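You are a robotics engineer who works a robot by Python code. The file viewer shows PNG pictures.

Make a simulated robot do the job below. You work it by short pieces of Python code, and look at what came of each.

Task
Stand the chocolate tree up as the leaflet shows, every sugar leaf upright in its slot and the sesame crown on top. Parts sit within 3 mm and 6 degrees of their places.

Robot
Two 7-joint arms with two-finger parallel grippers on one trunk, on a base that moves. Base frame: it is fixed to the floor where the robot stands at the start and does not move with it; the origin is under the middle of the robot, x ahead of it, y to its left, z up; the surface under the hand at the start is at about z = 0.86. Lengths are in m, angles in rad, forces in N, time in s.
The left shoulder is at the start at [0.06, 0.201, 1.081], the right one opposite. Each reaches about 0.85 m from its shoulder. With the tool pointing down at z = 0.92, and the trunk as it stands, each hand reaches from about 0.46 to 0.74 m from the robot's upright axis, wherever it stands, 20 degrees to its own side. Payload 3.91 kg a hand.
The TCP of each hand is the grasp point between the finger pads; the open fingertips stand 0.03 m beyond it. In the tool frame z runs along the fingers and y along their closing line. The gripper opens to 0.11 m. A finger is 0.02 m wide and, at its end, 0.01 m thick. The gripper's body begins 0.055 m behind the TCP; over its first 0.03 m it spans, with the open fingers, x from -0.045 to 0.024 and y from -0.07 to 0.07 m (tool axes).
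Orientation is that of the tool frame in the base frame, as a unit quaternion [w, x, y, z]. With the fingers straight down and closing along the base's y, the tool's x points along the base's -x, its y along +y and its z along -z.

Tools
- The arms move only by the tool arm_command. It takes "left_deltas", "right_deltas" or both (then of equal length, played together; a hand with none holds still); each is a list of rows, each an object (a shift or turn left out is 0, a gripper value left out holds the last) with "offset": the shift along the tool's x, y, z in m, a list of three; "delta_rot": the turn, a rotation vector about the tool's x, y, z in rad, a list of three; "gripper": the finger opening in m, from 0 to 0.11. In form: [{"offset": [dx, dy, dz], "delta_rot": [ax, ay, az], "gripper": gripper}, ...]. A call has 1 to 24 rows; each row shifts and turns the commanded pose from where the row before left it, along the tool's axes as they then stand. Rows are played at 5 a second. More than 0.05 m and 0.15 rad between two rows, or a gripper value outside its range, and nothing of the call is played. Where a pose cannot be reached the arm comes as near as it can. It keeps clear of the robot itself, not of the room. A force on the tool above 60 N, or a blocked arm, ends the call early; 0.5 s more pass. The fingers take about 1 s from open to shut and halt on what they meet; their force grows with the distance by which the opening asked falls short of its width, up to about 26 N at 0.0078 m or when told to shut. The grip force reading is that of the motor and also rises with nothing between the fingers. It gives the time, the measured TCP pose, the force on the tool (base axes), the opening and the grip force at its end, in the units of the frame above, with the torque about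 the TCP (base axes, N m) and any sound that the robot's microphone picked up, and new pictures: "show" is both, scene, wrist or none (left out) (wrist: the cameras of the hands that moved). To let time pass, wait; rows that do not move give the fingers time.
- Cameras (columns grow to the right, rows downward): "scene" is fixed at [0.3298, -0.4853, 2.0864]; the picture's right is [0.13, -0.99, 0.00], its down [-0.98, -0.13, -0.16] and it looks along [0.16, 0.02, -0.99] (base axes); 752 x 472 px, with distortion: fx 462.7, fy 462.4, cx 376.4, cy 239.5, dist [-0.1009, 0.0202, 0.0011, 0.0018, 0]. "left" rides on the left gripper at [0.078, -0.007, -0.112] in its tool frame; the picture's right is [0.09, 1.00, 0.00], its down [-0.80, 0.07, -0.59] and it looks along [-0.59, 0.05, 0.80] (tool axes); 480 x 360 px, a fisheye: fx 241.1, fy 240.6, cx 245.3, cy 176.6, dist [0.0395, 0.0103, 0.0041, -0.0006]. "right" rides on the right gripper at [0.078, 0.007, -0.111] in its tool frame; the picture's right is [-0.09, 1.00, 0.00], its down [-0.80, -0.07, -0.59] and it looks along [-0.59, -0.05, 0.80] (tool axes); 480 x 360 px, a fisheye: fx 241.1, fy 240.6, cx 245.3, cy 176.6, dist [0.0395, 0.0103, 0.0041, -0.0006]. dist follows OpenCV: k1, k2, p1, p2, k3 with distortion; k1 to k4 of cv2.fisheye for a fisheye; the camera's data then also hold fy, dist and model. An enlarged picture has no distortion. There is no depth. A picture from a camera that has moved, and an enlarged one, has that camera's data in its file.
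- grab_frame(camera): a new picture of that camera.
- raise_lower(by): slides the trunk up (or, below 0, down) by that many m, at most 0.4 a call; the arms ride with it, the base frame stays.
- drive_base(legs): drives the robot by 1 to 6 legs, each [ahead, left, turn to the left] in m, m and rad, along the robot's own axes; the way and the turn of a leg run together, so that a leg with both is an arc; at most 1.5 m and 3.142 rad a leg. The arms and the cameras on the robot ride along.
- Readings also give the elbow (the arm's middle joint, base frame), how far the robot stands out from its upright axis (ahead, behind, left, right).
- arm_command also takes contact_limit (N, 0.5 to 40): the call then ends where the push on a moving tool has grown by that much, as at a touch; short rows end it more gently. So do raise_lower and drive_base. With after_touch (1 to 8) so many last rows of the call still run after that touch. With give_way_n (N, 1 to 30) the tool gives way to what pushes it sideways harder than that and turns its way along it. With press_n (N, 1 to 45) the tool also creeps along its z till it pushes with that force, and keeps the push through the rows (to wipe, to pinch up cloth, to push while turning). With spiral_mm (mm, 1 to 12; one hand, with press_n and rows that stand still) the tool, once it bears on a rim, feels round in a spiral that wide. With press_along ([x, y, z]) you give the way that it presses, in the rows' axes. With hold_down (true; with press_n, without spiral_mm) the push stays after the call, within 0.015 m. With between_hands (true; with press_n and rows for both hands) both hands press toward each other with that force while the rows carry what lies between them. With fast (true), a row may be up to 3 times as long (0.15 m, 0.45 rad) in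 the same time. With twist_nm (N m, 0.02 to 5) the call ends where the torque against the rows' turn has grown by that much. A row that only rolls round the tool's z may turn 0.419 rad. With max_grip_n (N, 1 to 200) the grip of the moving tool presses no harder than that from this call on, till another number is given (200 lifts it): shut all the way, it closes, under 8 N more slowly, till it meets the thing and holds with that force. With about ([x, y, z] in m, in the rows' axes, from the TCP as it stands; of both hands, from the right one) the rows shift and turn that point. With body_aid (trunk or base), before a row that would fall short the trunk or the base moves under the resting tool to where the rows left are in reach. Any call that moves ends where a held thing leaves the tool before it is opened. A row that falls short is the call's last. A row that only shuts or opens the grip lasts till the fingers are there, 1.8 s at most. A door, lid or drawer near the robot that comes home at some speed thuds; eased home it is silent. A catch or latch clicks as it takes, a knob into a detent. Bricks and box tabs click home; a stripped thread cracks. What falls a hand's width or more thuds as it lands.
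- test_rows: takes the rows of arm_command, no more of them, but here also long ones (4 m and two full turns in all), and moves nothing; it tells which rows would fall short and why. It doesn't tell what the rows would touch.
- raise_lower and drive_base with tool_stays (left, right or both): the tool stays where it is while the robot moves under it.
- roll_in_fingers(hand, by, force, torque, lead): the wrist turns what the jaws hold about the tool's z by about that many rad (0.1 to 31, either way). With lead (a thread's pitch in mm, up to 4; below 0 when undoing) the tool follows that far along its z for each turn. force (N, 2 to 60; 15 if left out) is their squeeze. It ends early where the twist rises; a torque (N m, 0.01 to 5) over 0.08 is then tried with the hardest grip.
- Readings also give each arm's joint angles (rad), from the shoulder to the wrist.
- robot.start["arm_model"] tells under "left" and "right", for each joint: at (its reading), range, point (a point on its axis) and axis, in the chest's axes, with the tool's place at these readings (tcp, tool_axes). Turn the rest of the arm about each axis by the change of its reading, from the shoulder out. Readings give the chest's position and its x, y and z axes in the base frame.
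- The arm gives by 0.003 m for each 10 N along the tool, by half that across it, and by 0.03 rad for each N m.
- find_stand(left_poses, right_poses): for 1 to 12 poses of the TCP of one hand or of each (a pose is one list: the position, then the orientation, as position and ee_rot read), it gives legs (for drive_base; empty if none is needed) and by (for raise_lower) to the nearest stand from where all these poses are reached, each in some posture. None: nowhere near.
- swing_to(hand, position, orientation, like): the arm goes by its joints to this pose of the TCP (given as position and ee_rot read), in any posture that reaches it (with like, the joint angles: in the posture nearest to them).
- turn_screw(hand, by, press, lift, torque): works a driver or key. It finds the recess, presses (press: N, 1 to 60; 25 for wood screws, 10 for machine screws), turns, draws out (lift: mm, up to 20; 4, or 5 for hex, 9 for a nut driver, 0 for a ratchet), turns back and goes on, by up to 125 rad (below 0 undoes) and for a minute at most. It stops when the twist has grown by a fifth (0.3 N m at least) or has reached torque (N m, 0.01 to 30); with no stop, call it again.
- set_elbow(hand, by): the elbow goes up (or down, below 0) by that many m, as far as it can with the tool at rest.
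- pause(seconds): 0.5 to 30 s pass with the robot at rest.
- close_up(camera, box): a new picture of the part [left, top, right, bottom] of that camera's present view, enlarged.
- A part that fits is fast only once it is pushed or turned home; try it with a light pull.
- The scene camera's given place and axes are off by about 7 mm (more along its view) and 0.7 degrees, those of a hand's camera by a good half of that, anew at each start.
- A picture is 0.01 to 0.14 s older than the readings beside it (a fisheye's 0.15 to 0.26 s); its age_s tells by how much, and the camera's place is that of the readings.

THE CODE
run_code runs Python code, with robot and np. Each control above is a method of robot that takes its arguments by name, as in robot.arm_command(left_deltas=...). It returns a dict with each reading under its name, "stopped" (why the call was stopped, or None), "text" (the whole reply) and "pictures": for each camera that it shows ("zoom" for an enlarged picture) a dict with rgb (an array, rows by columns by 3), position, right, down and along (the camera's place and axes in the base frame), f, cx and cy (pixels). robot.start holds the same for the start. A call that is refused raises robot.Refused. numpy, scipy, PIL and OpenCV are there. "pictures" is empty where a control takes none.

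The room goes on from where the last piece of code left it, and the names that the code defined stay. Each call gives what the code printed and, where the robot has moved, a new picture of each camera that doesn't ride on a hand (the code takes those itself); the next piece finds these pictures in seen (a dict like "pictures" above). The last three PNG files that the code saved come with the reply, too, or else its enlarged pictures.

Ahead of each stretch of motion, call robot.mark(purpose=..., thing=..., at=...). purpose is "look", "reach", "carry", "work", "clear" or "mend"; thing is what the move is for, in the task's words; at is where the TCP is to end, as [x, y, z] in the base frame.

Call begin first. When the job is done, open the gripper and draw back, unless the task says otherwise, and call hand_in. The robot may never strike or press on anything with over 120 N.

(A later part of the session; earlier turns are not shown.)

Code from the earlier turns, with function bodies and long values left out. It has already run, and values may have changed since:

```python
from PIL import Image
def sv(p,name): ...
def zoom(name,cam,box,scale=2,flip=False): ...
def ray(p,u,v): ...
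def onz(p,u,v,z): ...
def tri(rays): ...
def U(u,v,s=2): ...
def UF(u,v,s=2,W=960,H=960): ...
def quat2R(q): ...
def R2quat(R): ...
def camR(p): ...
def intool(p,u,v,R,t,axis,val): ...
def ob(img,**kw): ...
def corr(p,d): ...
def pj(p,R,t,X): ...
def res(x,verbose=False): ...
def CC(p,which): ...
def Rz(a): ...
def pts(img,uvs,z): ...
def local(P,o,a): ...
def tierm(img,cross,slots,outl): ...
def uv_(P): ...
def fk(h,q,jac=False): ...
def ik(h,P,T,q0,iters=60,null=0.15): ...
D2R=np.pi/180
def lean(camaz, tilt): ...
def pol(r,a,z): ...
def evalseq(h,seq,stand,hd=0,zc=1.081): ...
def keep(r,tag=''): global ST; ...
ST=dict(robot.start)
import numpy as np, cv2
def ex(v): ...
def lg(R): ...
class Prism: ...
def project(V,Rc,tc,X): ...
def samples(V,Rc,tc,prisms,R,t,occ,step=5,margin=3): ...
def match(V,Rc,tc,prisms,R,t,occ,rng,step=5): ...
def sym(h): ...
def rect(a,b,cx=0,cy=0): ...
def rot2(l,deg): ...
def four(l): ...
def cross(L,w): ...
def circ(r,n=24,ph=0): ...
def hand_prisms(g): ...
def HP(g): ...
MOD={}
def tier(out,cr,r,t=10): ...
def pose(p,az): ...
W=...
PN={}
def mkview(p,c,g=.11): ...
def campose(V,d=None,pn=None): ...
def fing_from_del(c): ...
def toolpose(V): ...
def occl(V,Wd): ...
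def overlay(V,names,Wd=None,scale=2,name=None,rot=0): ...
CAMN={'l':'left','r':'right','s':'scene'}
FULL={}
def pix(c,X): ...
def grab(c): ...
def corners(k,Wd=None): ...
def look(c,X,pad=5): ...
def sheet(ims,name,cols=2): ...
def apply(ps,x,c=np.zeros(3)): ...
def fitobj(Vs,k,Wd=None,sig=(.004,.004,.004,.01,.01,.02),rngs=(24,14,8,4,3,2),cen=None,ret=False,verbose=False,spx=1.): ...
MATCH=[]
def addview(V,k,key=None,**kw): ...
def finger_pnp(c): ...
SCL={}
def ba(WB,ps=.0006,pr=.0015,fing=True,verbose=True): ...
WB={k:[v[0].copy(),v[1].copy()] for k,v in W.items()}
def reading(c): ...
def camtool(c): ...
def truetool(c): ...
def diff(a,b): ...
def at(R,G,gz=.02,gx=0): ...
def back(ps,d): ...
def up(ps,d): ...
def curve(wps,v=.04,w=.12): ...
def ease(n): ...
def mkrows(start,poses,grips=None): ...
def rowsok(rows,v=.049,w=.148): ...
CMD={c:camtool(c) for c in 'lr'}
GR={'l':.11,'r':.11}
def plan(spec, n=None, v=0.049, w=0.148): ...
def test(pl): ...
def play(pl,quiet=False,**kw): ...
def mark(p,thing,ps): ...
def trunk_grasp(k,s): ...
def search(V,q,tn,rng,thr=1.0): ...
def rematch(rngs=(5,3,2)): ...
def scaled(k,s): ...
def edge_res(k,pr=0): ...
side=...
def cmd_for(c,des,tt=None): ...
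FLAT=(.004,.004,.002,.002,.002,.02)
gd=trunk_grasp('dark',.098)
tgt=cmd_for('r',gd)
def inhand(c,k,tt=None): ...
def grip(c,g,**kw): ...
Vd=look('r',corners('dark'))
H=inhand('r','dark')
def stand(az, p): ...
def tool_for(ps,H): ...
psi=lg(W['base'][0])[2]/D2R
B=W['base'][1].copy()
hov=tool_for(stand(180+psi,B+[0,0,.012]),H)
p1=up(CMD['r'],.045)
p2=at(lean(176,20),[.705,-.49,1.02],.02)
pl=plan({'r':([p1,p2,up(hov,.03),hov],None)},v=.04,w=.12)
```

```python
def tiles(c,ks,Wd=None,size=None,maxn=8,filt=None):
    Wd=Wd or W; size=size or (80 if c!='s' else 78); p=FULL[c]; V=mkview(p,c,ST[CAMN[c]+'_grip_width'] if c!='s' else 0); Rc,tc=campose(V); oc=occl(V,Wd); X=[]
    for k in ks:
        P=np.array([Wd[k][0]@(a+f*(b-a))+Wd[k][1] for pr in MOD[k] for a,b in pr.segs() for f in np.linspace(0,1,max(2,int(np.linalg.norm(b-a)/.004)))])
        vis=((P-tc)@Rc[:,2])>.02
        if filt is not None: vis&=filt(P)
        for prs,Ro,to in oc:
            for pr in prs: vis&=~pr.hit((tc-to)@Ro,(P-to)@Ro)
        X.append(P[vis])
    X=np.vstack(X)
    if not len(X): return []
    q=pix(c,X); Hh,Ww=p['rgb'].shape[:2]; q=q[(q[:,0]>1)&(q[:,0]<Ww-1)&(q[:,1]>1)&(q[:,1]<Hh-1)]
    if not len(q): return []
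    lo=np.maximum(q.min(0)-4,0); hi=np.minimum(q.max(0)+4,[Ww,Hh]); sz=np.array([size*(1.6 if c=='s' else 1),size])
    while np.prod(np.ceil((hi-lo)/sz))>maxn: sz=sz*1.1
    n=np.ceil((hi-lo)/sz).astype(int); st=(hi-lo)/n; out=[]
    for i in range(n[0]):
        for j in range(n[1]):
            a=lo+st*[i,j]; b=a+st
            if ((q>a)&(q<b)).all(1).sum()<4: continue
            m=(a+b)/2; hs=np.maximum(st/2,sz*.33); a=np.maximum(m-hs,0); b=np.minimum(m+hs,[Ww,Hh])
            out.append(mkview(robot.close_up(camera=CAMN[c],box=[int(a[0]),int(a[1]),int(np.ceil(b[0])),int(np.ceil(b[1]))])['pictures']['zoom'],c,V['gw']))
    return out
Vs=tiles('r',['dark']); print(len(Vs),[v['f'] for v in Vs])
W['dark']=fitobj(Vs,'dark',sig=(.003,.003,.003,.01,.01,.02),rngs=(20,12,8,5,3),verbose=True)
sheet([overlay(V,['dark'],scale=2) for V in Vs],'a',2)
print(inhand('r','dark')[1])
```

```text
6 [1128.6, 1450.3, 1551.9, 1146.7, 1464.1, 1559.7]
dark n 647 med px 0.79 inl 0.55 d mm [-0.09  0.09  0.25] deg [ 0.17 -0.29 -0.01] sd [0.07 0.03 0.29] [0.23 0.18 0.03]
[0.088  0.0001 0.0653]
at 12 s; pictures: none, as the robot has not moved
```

View /workdir/runs/start0/a.png

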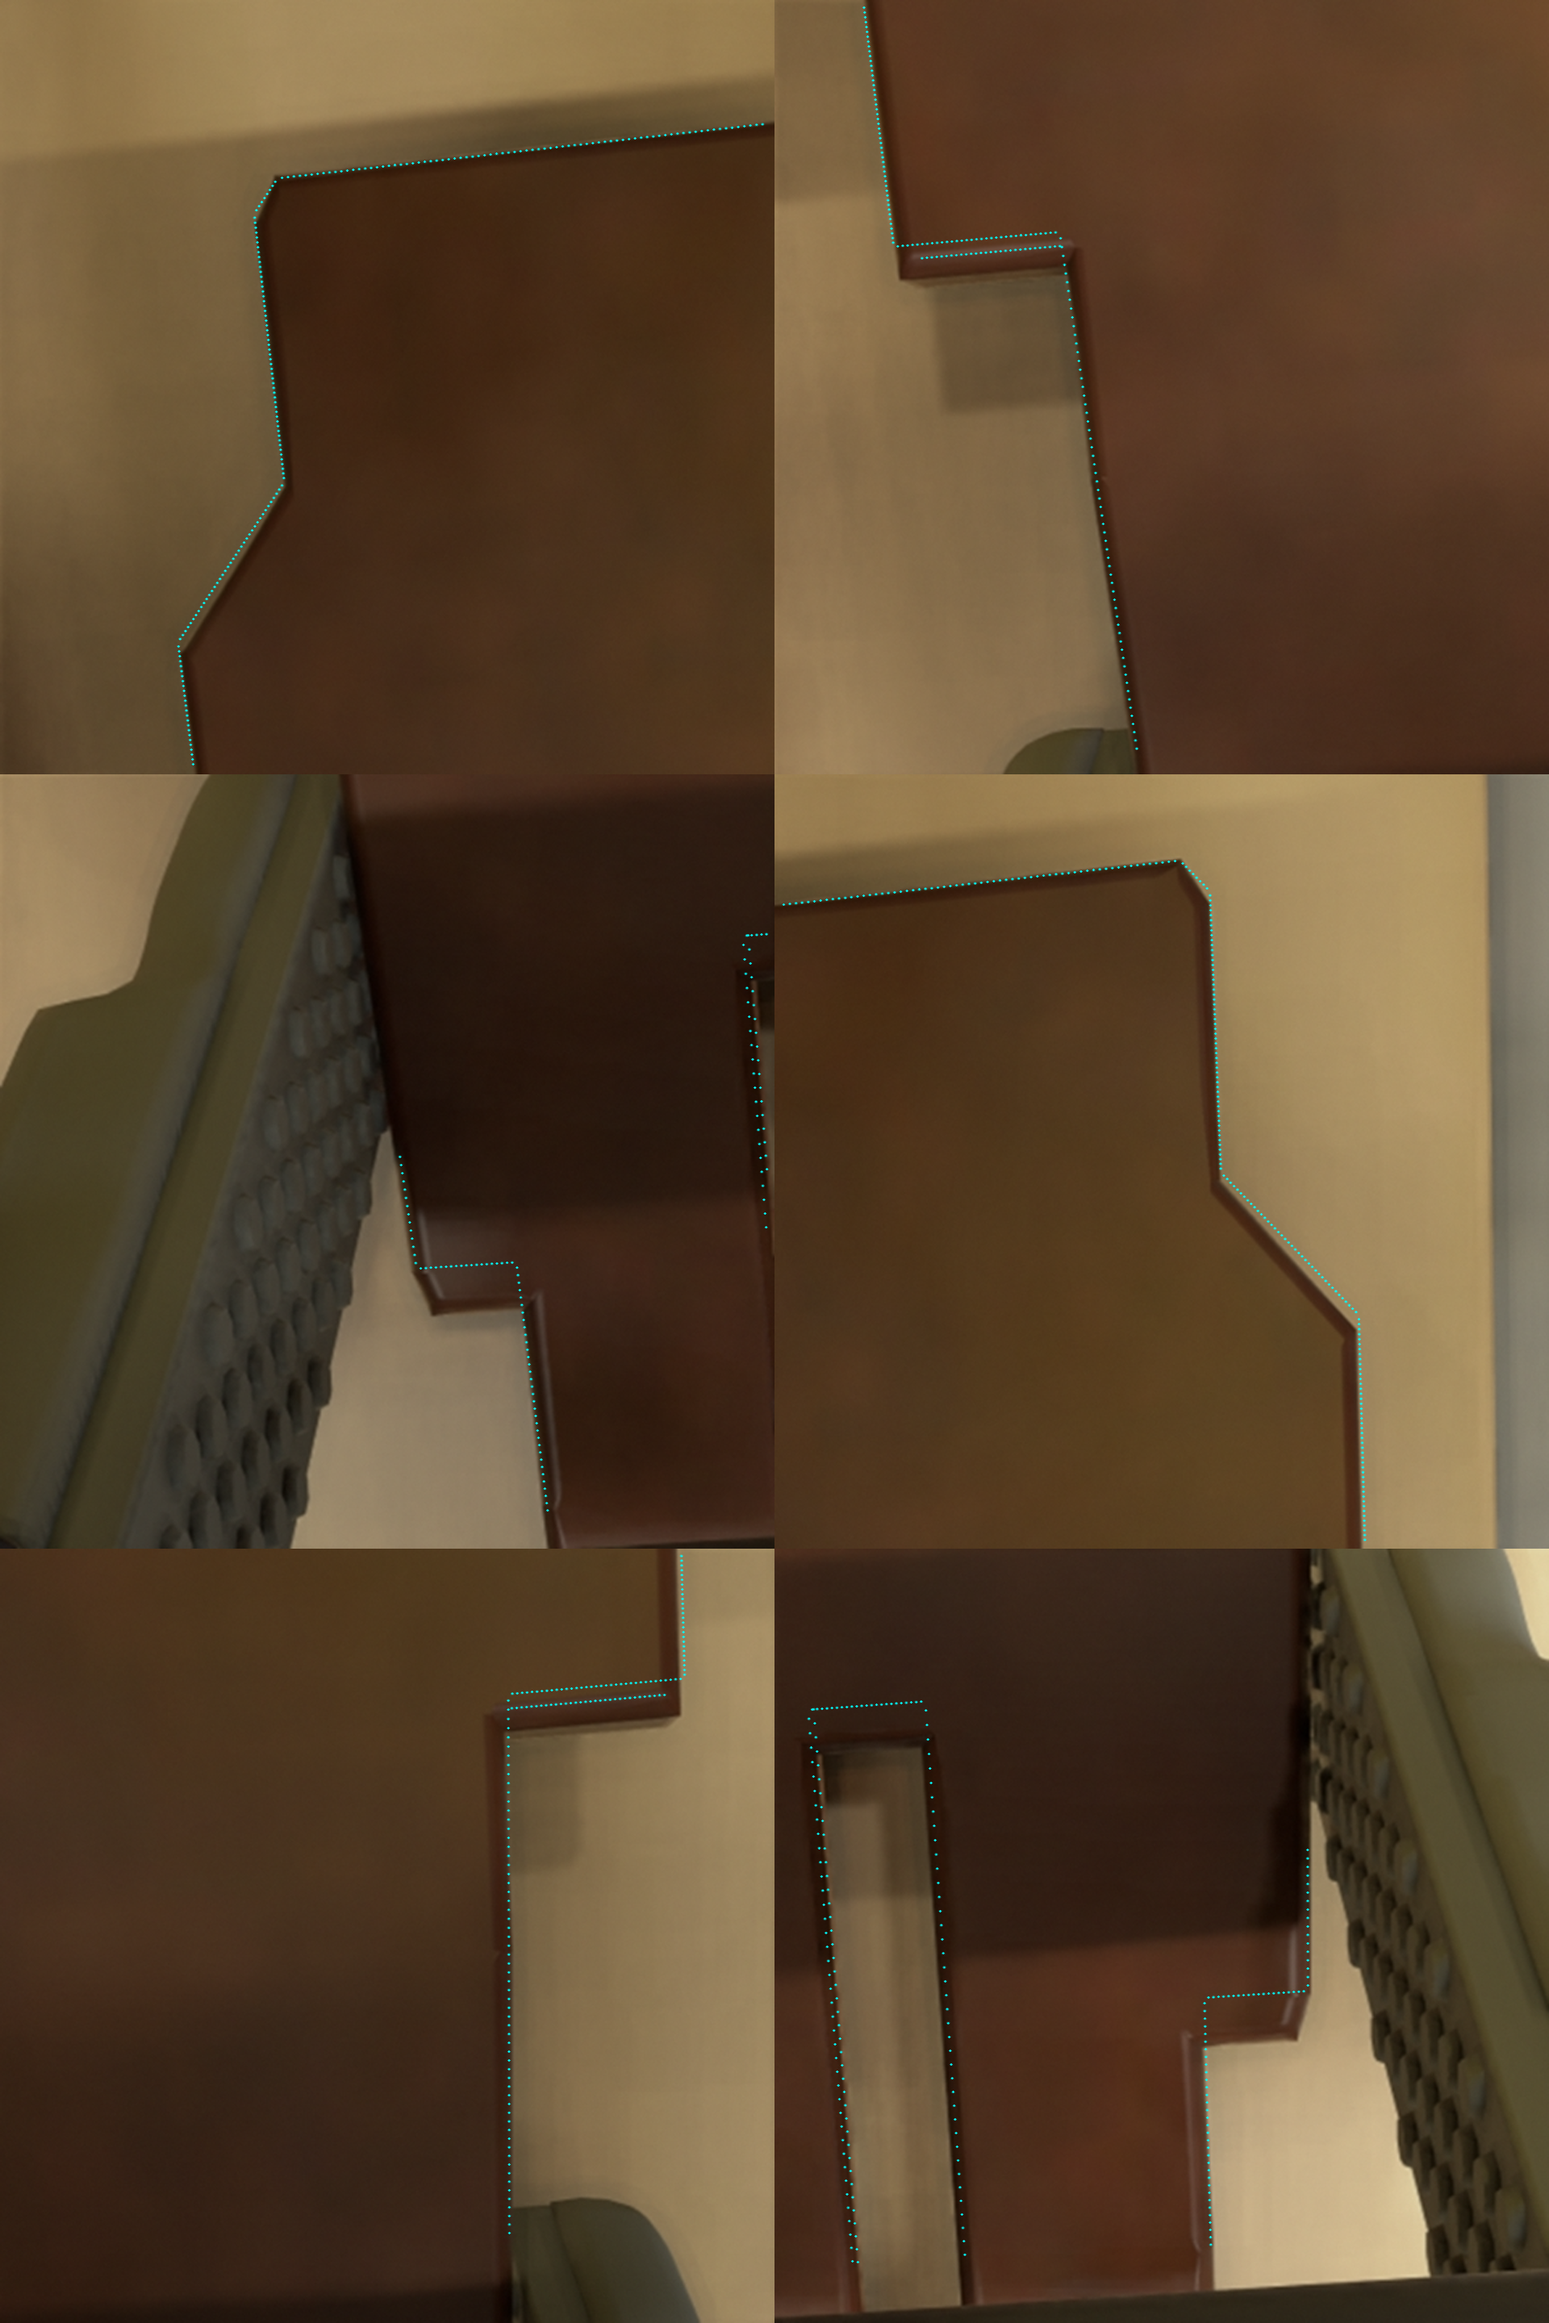

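```python
class Sil(Prism):
    # bevelled plate; only its true silhouette is used
    def __init__(s,loops,z0,z1,b=.7,extra=False,**kw):
        Prism.__init__(s,loops,z0,z1,'tb',**kw); s.b=b/1000; s.extra=extra
    def sil(s,V,Rc,tc,R,t,step,margin):
        R,t=R@s.R,t+R@s.t; C=(tc-t)@R; P=[];D=[];I=[];N=[]; sid=0
        for li,l in enumerate(s.loops):
            area=np.sum(l[:,0]*np.roll(l[:,1],-1)-l[:,1]*np.roll(l[:,0],-1))
            for i in range(len(l)):
                a,b=np.r_[l[i],(s.z0+s.z1)/2],np.r_[l[(i+1)%len(l)],(s.z0+s.z1)/2]; sid+=1; A,B=R@a+t,R@b+t
                if min((A-tc)@Rc[:,2],(B-tc)@Rc[:,2])<.02: continue
                q=project(V,Rc,tc,np.array([A,B])); L=np.linalg.norm(q[1]-q[0]); Lm=np.linalg.norm(b-a); mg=max(margin/max(L,1e-6),.0008/Lm)
                if mg>.45: continue
                n=int(min(max(1,L*(1-2*mg)/step),150)); f=mg+(1-2*mg)*(np.arange(n)+.5)/n; d=(b-a)/Lm
                no=np.array([d[1],-d[0],0])*np.sign(area)*(-1 if li else 1); h=(s.z1-s.z0)/2; ez=np.array([0,0,1.])
                cand=np.array([ez*(h-s.b),-ez*(h-s.b),ez*h-no*s.b,-ez*h-no*s.b]); X=a+f[:,None]*(b-a); m=np.cross(d,C-X); m/=np.linalg.norm(m,axis=1)[:,None]
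                for sg in (1,-1):
                    Y=X+cand[(sg*m@cand.T).argmax(1)]; P.append(Y); N.append(sg*m); D.append(np.tile(d,(n,1))); I.append(np.c_[np.full(n,sid-1),f,np.tile(no,(n,1))])
        if not P: return np.zeros((0,3)),np.zeros((0,3)),np.zeros((0,5))
        P,D,I,N=map(np.vstack,(P,D,I,N)); Q=P+N*.0007; far=Q+(Q-C)/np.linalg.norm(Q-C,axis=1)[:,None]*.25
        ok=~Prism.hit(s,s.R@C+s.t,far@s.R.T+s.t,eps=0.00005) if False else ~s.hitfine(C,far)
        return P[ok]@s.R.T+s.t,D[ok]@s.R.T,I[ok]
    def hitfine(s,C,P):
        d=C-P; d=np.where(np.abs(d)<1e-9,1e-9,d); lo=np.r_[s.lo,s.z0]; hi=np.r_[s.lo+(np.array(s.sd.shape[::-1])-1)*s.res,s.z1]; t0=(lo-P)/d; t1=(hi-P)/d
        a=np.maximum(np.minimum(t0,t1).max(1),0); b=np.minimum(np.maximum(t0,t1).min(1),1); ok=np.where(b>a)[0]; out=np.zeros(len(P),bool)
        if len(ok):
            tt=a[ok,None]+(b-a)[ok,None]*np.linspace(0,1,50); X=P[ok,None,:]+tt[...,None]*d[ok,None,:]; q=((X[...,:2]-s.lo)/s.res+.5).astype(int)
            v=s.sd[np.clip(q[...,1],0,s.sd.shape[0]-1),np.clip(q[...,0],0,s.sd.shape[1]-1)]; dz=np.minimum(X[...,2]-s.z0,s.z1-X[...,2])
            out[ok]=((v>0)&(v+dz>s.b)).any(1)
        return out
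_samples0=globals().get('_samples0',samples); LASTI=[None]
def samples(V,Rc,tc,prisms,R,t,occ,step=5,margin=3):
    P,D=_samples0(V,Rc,tc,[p for p in prisms if not isinstance(p,Sil) or p.extra],R,t,occ,step,margin); I=np.full((len(P),5),-1.); H_,Wd=V['rgb'].shape[:2]
    for pr in prisms:
        if not isinstance(pr,Sil): continue
        p,d,i=pr.sil(V,Rc,tc,R,t,step,margin); Wp=p@R.T+t; q=project(V,Rc,tc,Wp); ok=(q[:,0]>4)&(q[:,0]<Wd-5)&(q[:,1]>4)&(q[:,1]<H_-5)
        for prs,Ro,to in occ:
            for o in prs:
                j=np.where(ok)[0]
                if o is not pr and len(j): ok[j[o.hit((tc-to)@Ro,(Wp[j]-to)@Ro)]]=False
        P=np.vstack([P,p[ok]]);D=np.vstack([D,d[ok]]);I=np.vstack([I,i[ok]])
    LASTI[0]=I; return P,D
def match(V,Rc,tc,prisms,R,t,occ,rng,step=5):
    P,D=samples(V,Rc,tc,prisms,R,t,occ,step)
    if not len(P): return P,np.zeros((0,2)),np.zeros((0,2)),np.zeros(0)
    q=project(V,Rc,tc,P@R.T+t); tn=project(V,Rc,tc,(P+D*1e-4)@R.T+t)-q; tn/=np.linalg.norm(tn,axis=1)[:,None]
    e,n,w=search(V,q,tn,rng); k=w>0; LASTI[0]=LASTI[0][k]
    return P[k],e[k],n[k],w[k]
# shape parameters (mm)
TS=dict(fw=29.5,fh=21.5,ww=39.4,wh=32.2,s1=54.5,a0=28.5,a1=26.0,s2=119.8,b0=19.5,b1=18.1,s3=180,c=12.5,L=211.9,sw=3.5,ed=100,el=101.5,T=3.0)
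def tloop(k,p):
    side=[(0,p['fw']-2),(2.3,p['fw']),(p['fh'],p['fw']),(p['wh'],p['ww']),(p['s1'],p['ww']),(p['s1'],p['a0']),(p['s2']-2.2,p['a1']),(p['s2'],p['a1']-.9),(p['s2'],p['b0']),(p['s3']-2.2,p['b1']),(p['s3'],p['b1']-.9),(p['s3'],p['c']),(p['L']-3.6,p['c']),(p['L'],p['c']-2)]
    return sym(side+[(p['L'],p['sw']+1.7),(p['L']-2.9,p['sw']),(p['ed'],p['sw'])]) if k=='dark' else sym([(p['el'],p['sw']),(2.5,p['sw']),(0,p['sw']+1.7)]+side)
def settrunks():
    for k in ('dark','light'): MOD[k]=[Sil([tloop(k,TS)],-TS['T'],TS['T'])]
settrunks()
groups={}
for m in MATCH:
    if m[1] in('dark','light'): groups.setdefault((m[0]['pid'],m[1]),[]).append(m[0])
Vs_l=tiles('r',['light']); groups[(Vs[0]['pid'],'dark')]=Vs; groups[(Vs[0]['pid'],'light')]=Vs_l
def shapefit(groups,P0,prm,loopf,setf,rngs,sigp=(.0012,.003),sigs=.7):
    keys=list(groups); names=list(prm); x=np.zeros(len(names)+6*len(keys)); p0=dict(prm); ns=len(names); cen=np.array([.08,0,0])
    for rng in rngs:
        for j,n in enumerate(names): prm[n]=p0[n]+x[j]
        setf(); A=[];b=[]
        for gi,key in enumerate(keys):
            k=key[1]; y=x[ns+6*gi:ns+6*gi+6]; ps=apply(P0[key],y,cen); L0=np.array(loopf(k,prm))/1000; rows=[];rs=[];ws=[]
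            dL=[(np.array(loopf(k,{**prm,n:prm[n]+1}))/1000-L0) for n in names]
            for V in groups[key]:
                Rc,tc=campose(V); P,e,n_,w=match(V,Rc,tc,MOD[k],*ps,occl(V,{k:ps}),rng*max(1,V['f']/700) if V['c']!='s' else rng*.7); I=LASTI[0]
                if not len(P): continue
                f=lambda P,ps:((project(V,Rc,tc,P@ps[0].T+ps[1])-e)*n_).sum(1); r=f(P,ps); J=np.zeros((len(P),len(x))); si=I[:,0].astype(int); fr=I[:,1:2]
                for j,n in enumerate(names):
                    dP=np.c_[dL[j][si]*(1-fr)+dL[j][(si+1)%len(L0)]*fr,np.sign(P[:,2])*.001*(n=='T')]; J[:,j]=(f(P+dP*.01,ps)-r)/.01
                for j in range(6): J[:,ns+6*gi+j]=(f(P,apply(P0[key],y+1e-6*np.eye(6)[j],cen))-r)/1e-6
                rows.append(J);rs.append(r);ws.append(w/np.sqrt(1+(r/max(.7,rng/3))**2))
            r=np.concatenate(rs); w=np.concatenate(ws)*min(1,np.sqrt(80/len(r))); A.append(np.vstack(rows)*w[:,None]); b.append(r*w)
            if rng==rngs[-1]: print(key,len(r),'med %.2f'%np.median(np.abs(r)),(y*1e3).round(1))
        sg=np.r_[[sigs]*ns,([sigp[0]]*3+[sigp[1]]*3)*len(keys)]
        x=x-np.linalg.lstsq(np.vstack(A+[np.diag(1/sg)]),np.concatenate(b+[x/sg]),rcond=None)[0]
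    for j,n in enumerate(names): prm[n]=round(float(p0[n]+x[j]),2)
    setf(); return {key:apply(P0[key],x[ns+6*gi:ns+6*gi+6],cen) for gi,key in enumerate(keys)}
P0={key:WB[key[1]] for key in groups}
for k in('dark','light'): P0[(Vs[0]['pid'],k)]=[WB[k][0],WB[k][1]+[-.0025,0,0]]
PS=shapefit(groups,P0,TS,tloop,settrunks,(10,8,6,5,4,3,3,2.5,2.01,2)); print(TS)
W['dark']=PS[(Vs[0]['pid'],'dark')]; print(inhand('r','dark')[1])
sheet([overlay(V,['dark'],scale=1) for V in Vs],'b',3)
```

```text
(1, 'dark') 222 med 0.41 [-0.1 -0.1 -0.2  0.2  0.3  3.4]
(1, 'light') 187 med 0.44 [ 0.2 -0.4 -0.1 -0.1  0.   0.2]
(2, 'dark') 64 med 0.26 [-0.7  0.  -0.2 -0.8  0.1  0.6]
(2, 'light') 166 med 0.27 [-0.2  0.4  0.8 -2.6  0.4 -0.3]
(0, 'dark') 191 med 0.22 [ 0.3 -0.1 -0.8 -0.1  0.8 -0.1]
(0, 'light') 209 med 0.36 [ 1.   1.   1.9 -2.8 -0.2 -1. ]
(4, 'dark') 178 med 0.25 [ 0.   0.3 -0.8 -0.7  1.2 -2.2]
(4, 'light') 261 med 0.85 [ 1.7  0.8 -2.3 -0.4  1.1  1.4]
(5, 'dark') 219 med 0.29 [ 0.8 -0.2  1.4  0.4 -0.8 -2.1]
(5, 'light') 199 med 0.28 [ 0.   0.1  0.5 -0.3 -1.9 -1.1]
(8, 'dark') 645 med 0.55 [ 0.1 -0.3 -2.4  1.5 -0.2 -2.6]
(8, 'light') 1150 med 0.23 [ 1.8  0.5  1.3 -1.6  1.1  0.8]
{'fw': 29.5, 'fh': 21.25, 'ww': 39.41, 'wh': 32.4, 's1': 53.89, 'a0': 28.96, 'a1': 26.55, 's2': 119.34, 'b0': 19.83, 'b1': 18.64, 's3': 179.59, 'c': 12.6, 'L': 211.51, 'sw': 3.5, 'ed': 100.9, 'el': 100.78, 'T': 3.15}
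[0.0878 0.0002 0.0637]
at 12 s; pictures: b.png
```

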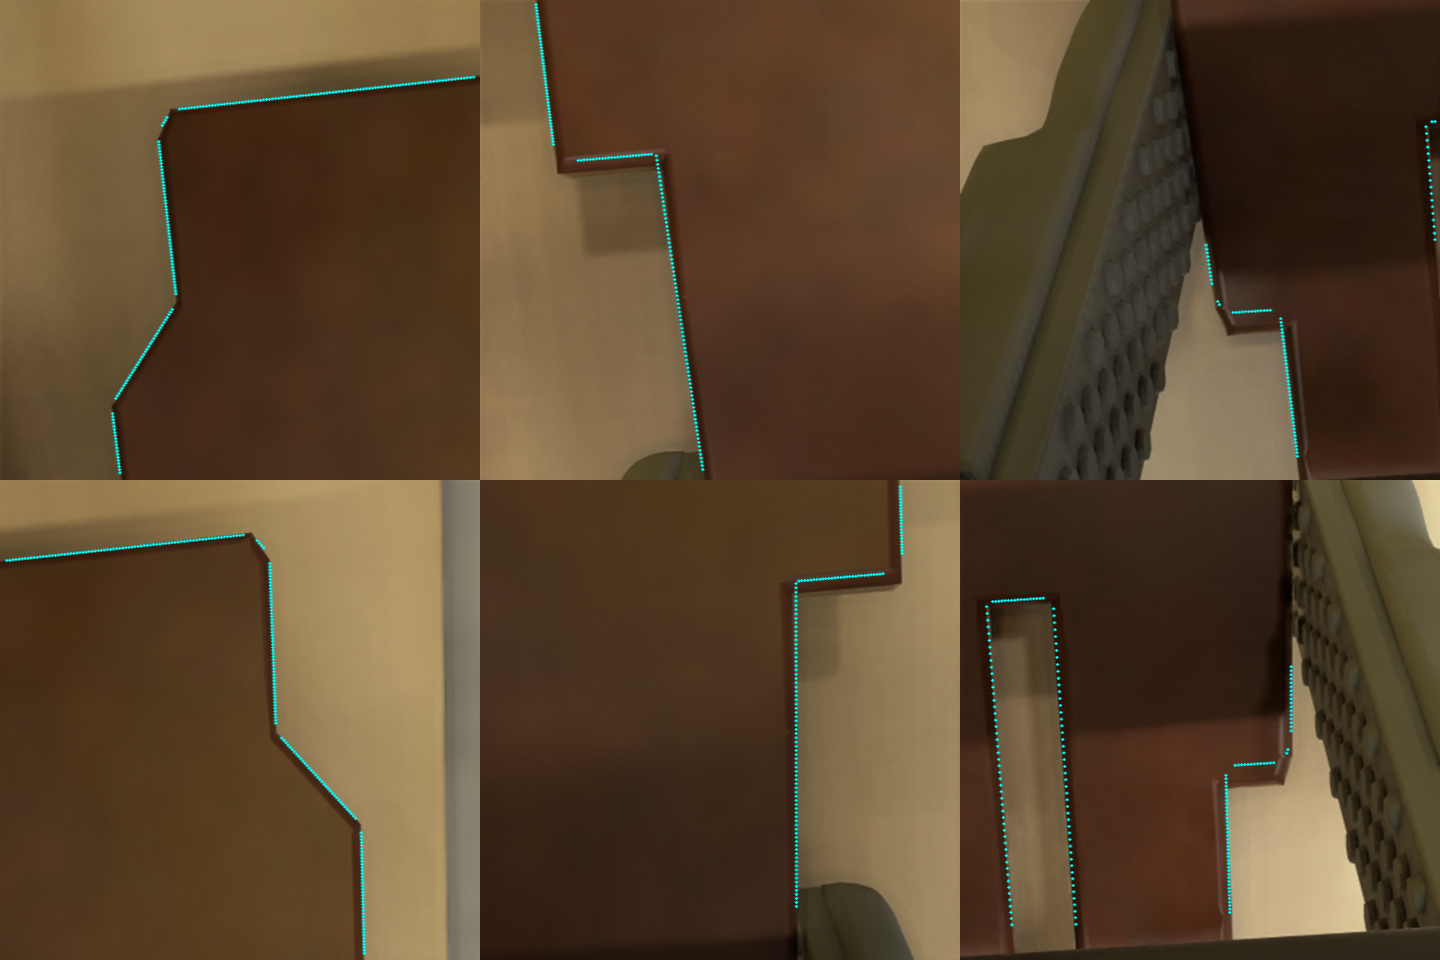

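```python
pidh=Vs[0]['pid']; groups.pop((pidh,'dark'))
P0={key:PS[key] for key in groups}
PS=shapefit(groups,P0,TS,tloop,settrunks,(6,4,3,3,2.5,2.01,2)); print(TS)
def fitobj(Vs,k,Wd=None,sig=(.004,.004,.004,.01,.01,.02),rngs=(24,14,8,4,3,2),cen=None,ret=False,verbose=False,spx=1.,sq=None,nmax=60):
    Wd=dict(Wd or W); ps0=Wd[k]; n_=6 if sq is None else 7; x=np.zeros(n_); sig=np.array(list(sig)+[.03]*(n_-6))
    if cen is None: cen=np.mean([a for pr in MOD[k] for a,b in pr.segs()],0)
    def pz(x):
        R,t=apply(ps0,x,cen)
        if sq is not None: a=np.array(sq,float); R=R@(np.eye(3)+x[6]*np.outer(a,a))
        return [R,t]
    for rng in rngs:
        Wd[k]=apply(ps0,x,cen); M=[]
        for V in Vs:
            Rc,tc=campose(V); P,D=samples(V,Rc,tc,MOD[k],*Wd[k],occl(V,Wd))
            if not len(P): M.append((V,Rc,tc,P,np.zeros((0,2)),np.zeros((0,2)),np.zeros(0))); continue
            R,t=pz(x); q=project(V,Rc,tc,P@R.T+t); tn=project(V,Rc,tc,(P+D*1e-4)@R.T+t)-q; tn/=np.linalg.norm(tn,axis=1)[:,None]
            e,n,w=search(V,q,tn,rng); j=w>0; M.append((V,Rc,tc,P[j],e[j],n[j],w[j]))
        N=sum(len(m[3]) for m in M); sc=max(rng/4,.5)
        def rr(x):
            R,t=pz(x); return np.concatenate([((project(V,Rc,tc,P@R.T+t)-e)*n).sum(1) for V,Rc,tc,P,e,n,w in M])
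        w0=np.concatenate([m[6] for m in M])*min(1,np.sqrt(nmax/max(N,1)))/spx
        for it in range(6):
            r0=rr(x); J=np.array([(rr(x+1e-6*np.eye(n_)[i])-r0)/1e-6 for i in range(n_)]).T
            w=w0/np.sqrt(1+(r0/sc)**2)/max(1,sc); A=np.vstack([J*w[:,None],np.diag(1/sig)]); x=x+np.linalg.lstsq(A,-np.r_[r0*w,x/sig],rcond=None)[0]
    r0=rr(x); sd=np.sqrt(np.diag(np.linalg.inv(A.T@A)))
    if verbose: print(k,'n',N,'med %.2f'%np.median(np.abs(r0)),'inl %.2f'%np.mean(np.abs(r0)<1),'d mm',(x[:3]*1e3).round(2),'deg',(x[3:6]/D2R).round(2),'sd',(sd[:3]*1e3).round(2),(sd[3:6]/D2R).round(2),'sq',x[6:].round(4))
    return (apply(ps0,x,cen),M) if ret else apply(ps0,x,cen)
W['dark']=fitobj(Vs,'dark',sig=(.003,.003,.003,.01,.01,.02),rngs=(30,20,12,8,5,3),verbose=True,sq=[0,1,0])
H=inhand('r','dark'); print(H[1],lg(H[0]@lean(180,-25))/D2R)
sheet([overlay(V,['dark'],scale=1) for V in Vs],'b',3)
```

```text
(1, 'dark') 222 med 0.26 [-0.   0.  -0.2  0.3 -0.1  0.1]
(1, 'light') 199 med 0.29 [ 0.   0.1 -0.  -0.1  0.5  3.4]
(2, 'dark') 64 med 0.18 [ 0.1  0.   0.  -0.2 -0.1  0.2]
(2, 'light') 165 med 0.23 [-0.3  0.2  0.4 -1.7  0.9 -0.4]
(0, 'dark') 191 med 0.15 [ 0.  -0.1 -0.2  0.   0.5 -0.1]
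(0, 'light') 210 med 0.23 [-0.2  0.5  0.7 -1.8  0.3  0.3]
(4, 'dark') 178 med 0.23 [ 0.1  0.3 -0.6 -0.5  0.4 -0.5]
(4, 'light') 259 med 0.55 [ 0.4  0.2 -1.  -0.1  0.2 -1.8]
(5, 'dark') 219 med 0.18 [ 0.   0.  -0.   0.6  0.1 -0.4]
(5, 'light') 199 med 0.23 [ 0.2  0.1  0.1  0.1 -0.7  0.5]
(8, 'light') 1150 med 0.22 [ 0.1  0.   0.   1.5  0.  -0. ]
{'fw': 29.5, 'fh': 20.48, 'ww': 39.54, 'wh': 31.73, 's1': 53.77, 'a0': 28.97, 'a1': 26.61, 's2': 119.15, 'b0': 19.92, 'b1': 18.89, 's3': 179.46, 'c': 12.85, 'L': 211.57, 'sw': 3.49, 'ed': 101.01, 'el': 100.42, 'T': 3.12}
dark n 650 med 0.50 inl 0.79 d mm [1.81 0.06 2.64] deg [ 0.34  0.47 -0.03] sd [0.05 0.04 0.28] [0.2  0.16 0.03] sq [-0.0245]
[0.0877 0.0003 0.0597] [-0.5266  0.2255  0.0938]
at 12 s; pictures: b.png
```

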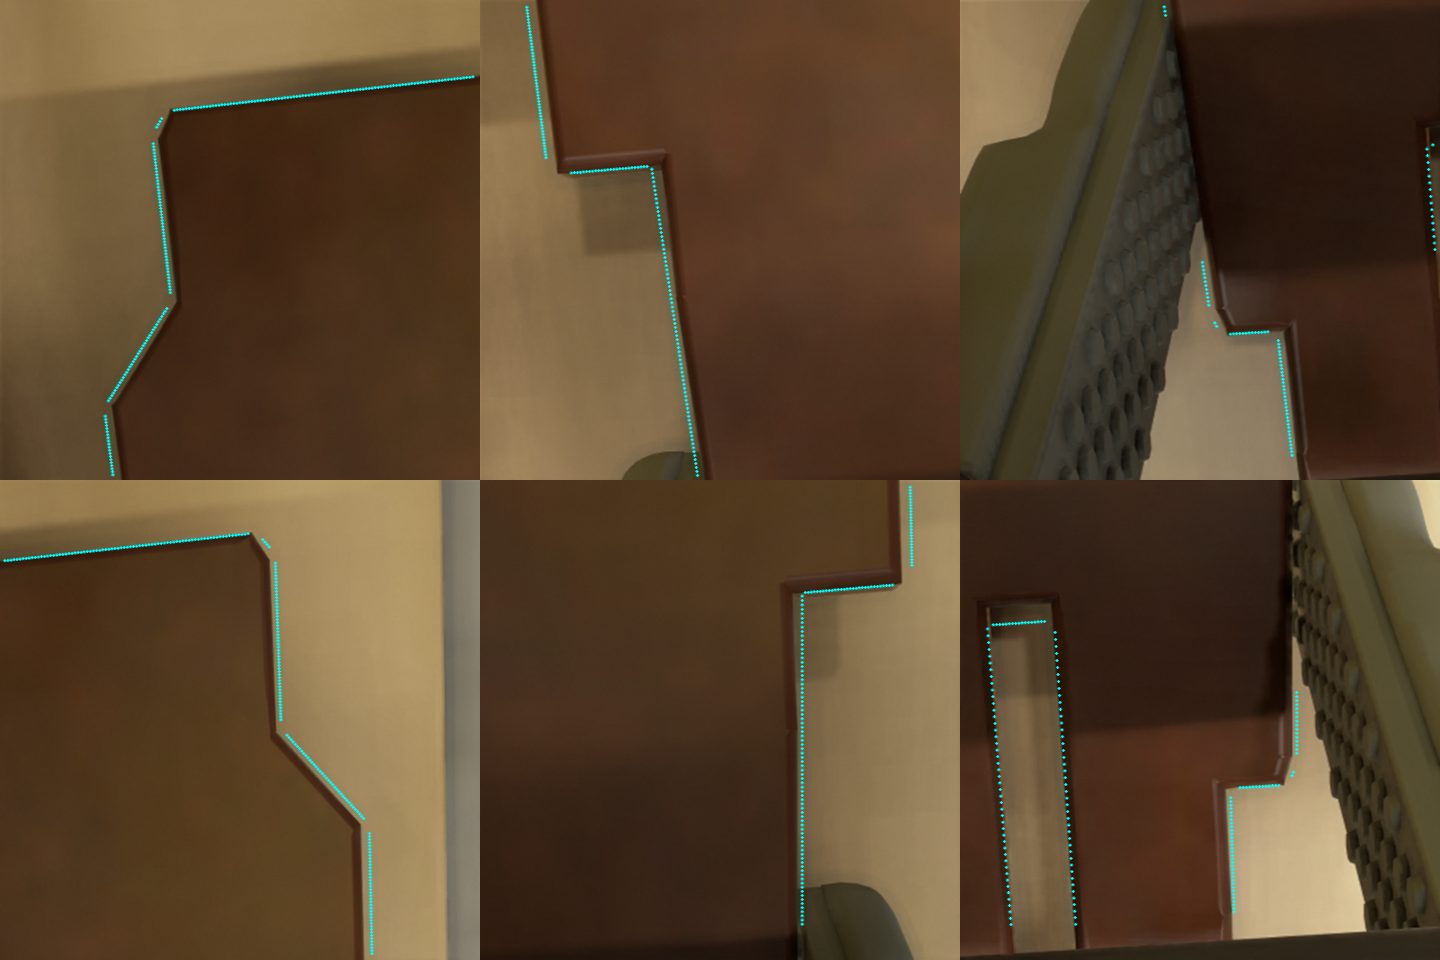

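```python
TS['ed']=99.0; settrunks()
def localize(Vs,ks,Wd=None,sig=(.0015,.0015,.0015,.002,.002,.002),rngs=(20,12,8,5,3,2),verbose=True,nmax=80):
    Wd=Wd or W; pid=Vs[0]['pid']; x=PN.get(pid,np.zeros(6)).copy(); sig=np.array(sig)
    for rng in rngs:
        PN[pid]=x; M=[(V,k)+match(V,*campose(V),MOD[k],*Wd[k],occl(V,Wd),rng) for V in Vs for k in ks]; N=sum(len(m[2]) for m in M); sc=max(rng/4,.5)
        rr=lambda x:np.concatenate([((project(V,*campose(V,None,x),P@Wd[k][0].T+Wd[k][1])-e)*n).sum(1) for V,k,P,e,n,w in M])
        w0=np.concatenate([m[5] for m in M])*min(1,np.sqrt(nmax/max(N,1)))
        for it in range(5):
            r0=rr(x); J=np.array([(rr(x+1e-6*np.eye(6)[i])-r0)/1e-6 for i in range(6)]).T
            w=w0/np.sqrt(1+(r0/sc)**2)/max(1,sc); A=np.vstack([J*w[:,None],np.diag(1/sig)]); x=x+np.linalg.lstsq(A,-np.r_[r0*w,x/sig],rcond=None)[0]
    PN[pid]=x; r0=rr(x)
    if verbose: print('loc',Vs[0]['c'],'n',N,'med %.2f'%np.median(np.abs(r0)),'inl %.2f'%np.mean(np.abs(r0)<1),'pn',(x*1e3).round(2))
grab('s'); Vb=tiles('s',['base']); W['base']=fitobj(Vb,'base',sig=(.002,.002,.0002,.0002,.0002,.01),rngs=(6,4,3,2),verbose=True)
psi=lg(W['base'][0])[2]/D2R; B=W['base'][1].copy(); print(psi,B)
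hov=tool_for(stand(180+psi,B+[0,0,.008]),H)
p1=up(CMD['r'],.045); p2=at(lean(176,20),[.705,-.49,1.02],.02)
pl=plan({'r':([p1,p2,up(hov,.03),hov],None)},v=.042,w=.13); print(len(pl['r'][0]))
mark('carry','dark trunk',tool_for(stand(180+psi,B+[0,0,-.021]),H))
r=play(pl)
def held(c,k,H): R,t=truetool(c); W[k]=[R@H[0],t+R@H[1]]
held('r','dark',H); grab('s')
Image.fromarray(FULL['r']['rgb'][::-1,::-1]).resize((960,720)).save('a.png')
Vs_=look('s',np.array([B+[x,y,0] for x in(-.06,.11) for y in (-.06,.06)])); overlay(Vs_,['dark','base'],name='b')
```

```text
base n 807 med 0.65 inl 0.67 d mm [-0.13 -0.04 -0.03] deg [0.   0.   0.04] sd [0.12 0.08 0.2 ] [0.01 0.01 0.09] sq []
-9.622519102501144 [ 0.7129 -0.3638  0.8981]
23
right t 16.6 pos [ 0.6941 -0.3586  1.0115] err [-1.59  1.82  0.74 -0.29  0.17 -0.14] rd [ 0.62  0.08 -0.48] F [-0.9, -0.2, 0.1] M [0.02, -0.01, -0.01] g 0.0537 16.4 q [-1.316, 0.949, -0.77, 2.131, -2.0, 0.59, 2.841] chest z 1.0814
STOP None ["right joints allow a turn about the tool's z of: [0.349, -6.283]"]
at 17 s; pictures: scene, a.png, b.png
```

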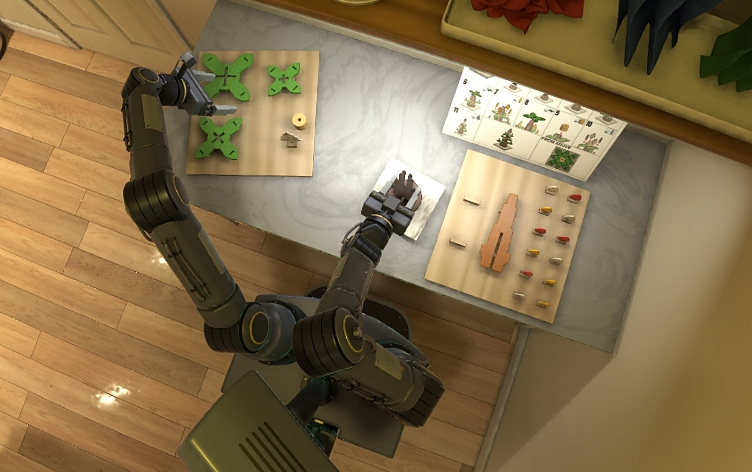

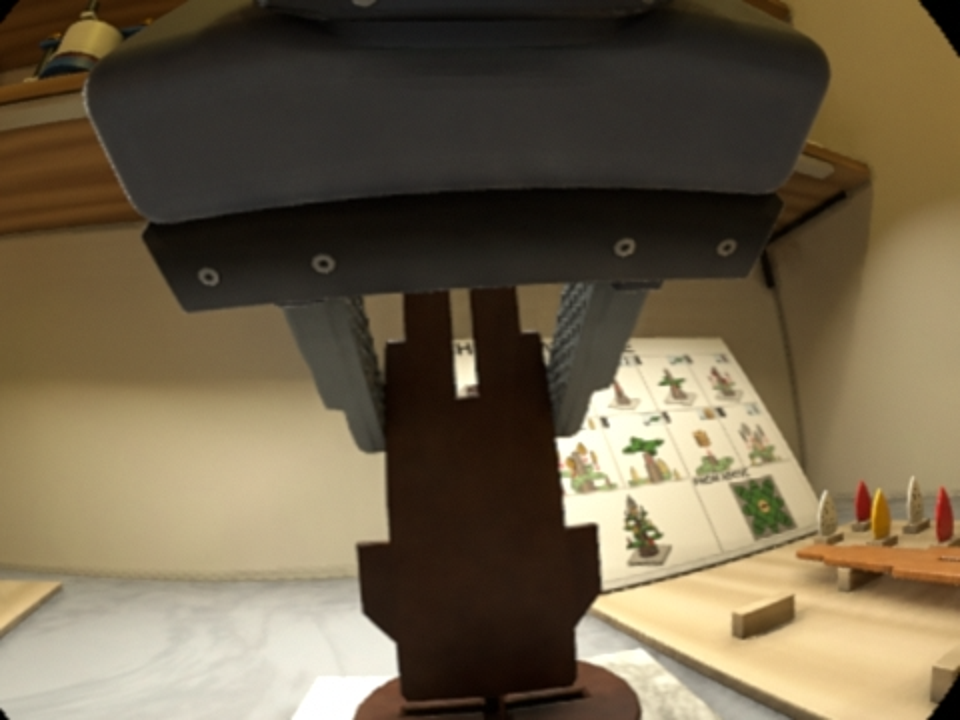

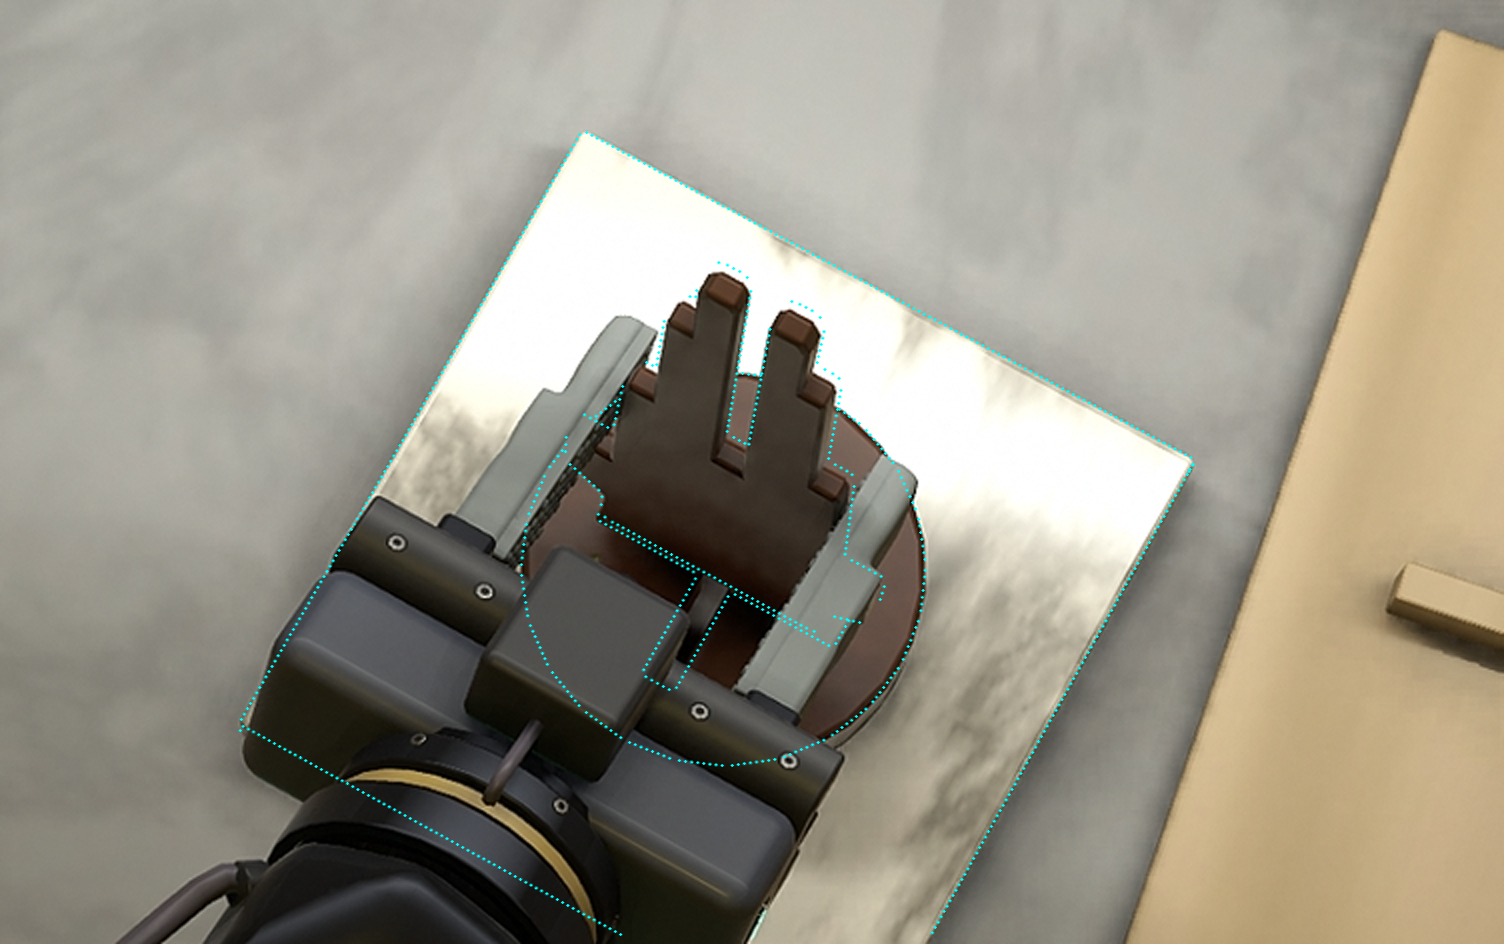

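```python
BODY=[Prism([rect(11,21,-35,0)],-97,-57,''),Prism([circ(46,16)],-260,-112,''),Prism([rect(20,18,86,0)],-142,-104,''),Prism([rect(30,8,55,0)],-135,-115,'')]
HANDS={}
def sethands():
    for c in 'lr':
        if c in FULL: HANDS[c]=(ST[CAMN[c]+'_grip_width'],)+tuple(toolpose(mkview(FULL[c],c)))
def occl(V,Wd):
    o=[(MOD[k],*Wd[k]) for k in Wd]
    if V['c']!='s': o.append((HP(V['gw']),*toolpose(V)))
    for c,(g,R,t) in V.get('hands',{}).items():
        if c!=V['c']: o.append((HP(g)+BODY,R,t))
    return o
_mk0=globals().get('_mk0',mkview)
def mkview(p,c,g=.11):
    V=_mk0(p,c,g); V['hands']=dict(HANDS); return V
sethands()
Vb=tiles('r',['base']); localize(Vb,['base']); held('r','dark',H); sethands()
Vw=tiles('r',['dark']); Vsc=tiles('s',['dark']); print(len(Vb),len(Vw),len(Vsc))
w0=W['dark']
a=fitobj(Vw,'dark',sig=(.002,.002,.002,.01,.01,.01),rngs=(12,8,5,3,2),verbose=True,sq=[0,1,0])
W['dark']=fitobj(Vw+Vsc,'dark',sig=(.002,.002,.002,.01,.01,.01),rngs=(12,8,5,3,2),verbose=True,sq=[0,1,0],nmax=150)
def rel(k,ref): # offset of k from ref in base-slot axes
    Rb=W['base'][0]; return np.r_[Rb.T@(W[k][1]-ref[1])*1e3,Rb.T@lg(W[k][0]@ref[0].T)/D2R].round(2)
print('foot vs slot',rel('dark',stand(180+psi,B)),'wrist only',diff(a,stand(180+psi,B)))
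sheet([overlay(V,['dark','base'],scale=1,rot=2) for V in Vb]+[overlay(V,['dark','base'],scale=1) for V in Vsc],'a',2)
zoom('lf1','right',[140,70,200,120],flip=True); zoom('lf2','right',[85,140,200,195],flip=True)
```

```text
loc r n 306 med 0.53 inl 0.69 pn [ 1.48 -0.38 -2.14  2.6   0.58  1.98]
3 6 1
dark n 632 med 0.74 inl 0.64 d mm [-0.16  0.07 -0.13] deg [-0.05 -0.12 -0.32] sd [0.31 0.08 0.08] [0.06 0.2  0.23] sq [-0.0264]
dark n 718 med 0.43 inl 0.67 d mm [-1.1   0.32  0.14] deg [-0.11 -0.32 -0.49] sd [0.14 0.03 0.04] [0.02 0.07 0.14] sq [-0.031]
foot vs slot [-1.32  1.66  6.69 -0.22 -0.16 -0.51] wrist only [-0.51  1.71  6.42 -0.2   0.08 -0.35]
at 17 s; pictures: a.png, lf1.png, lf2.png
```

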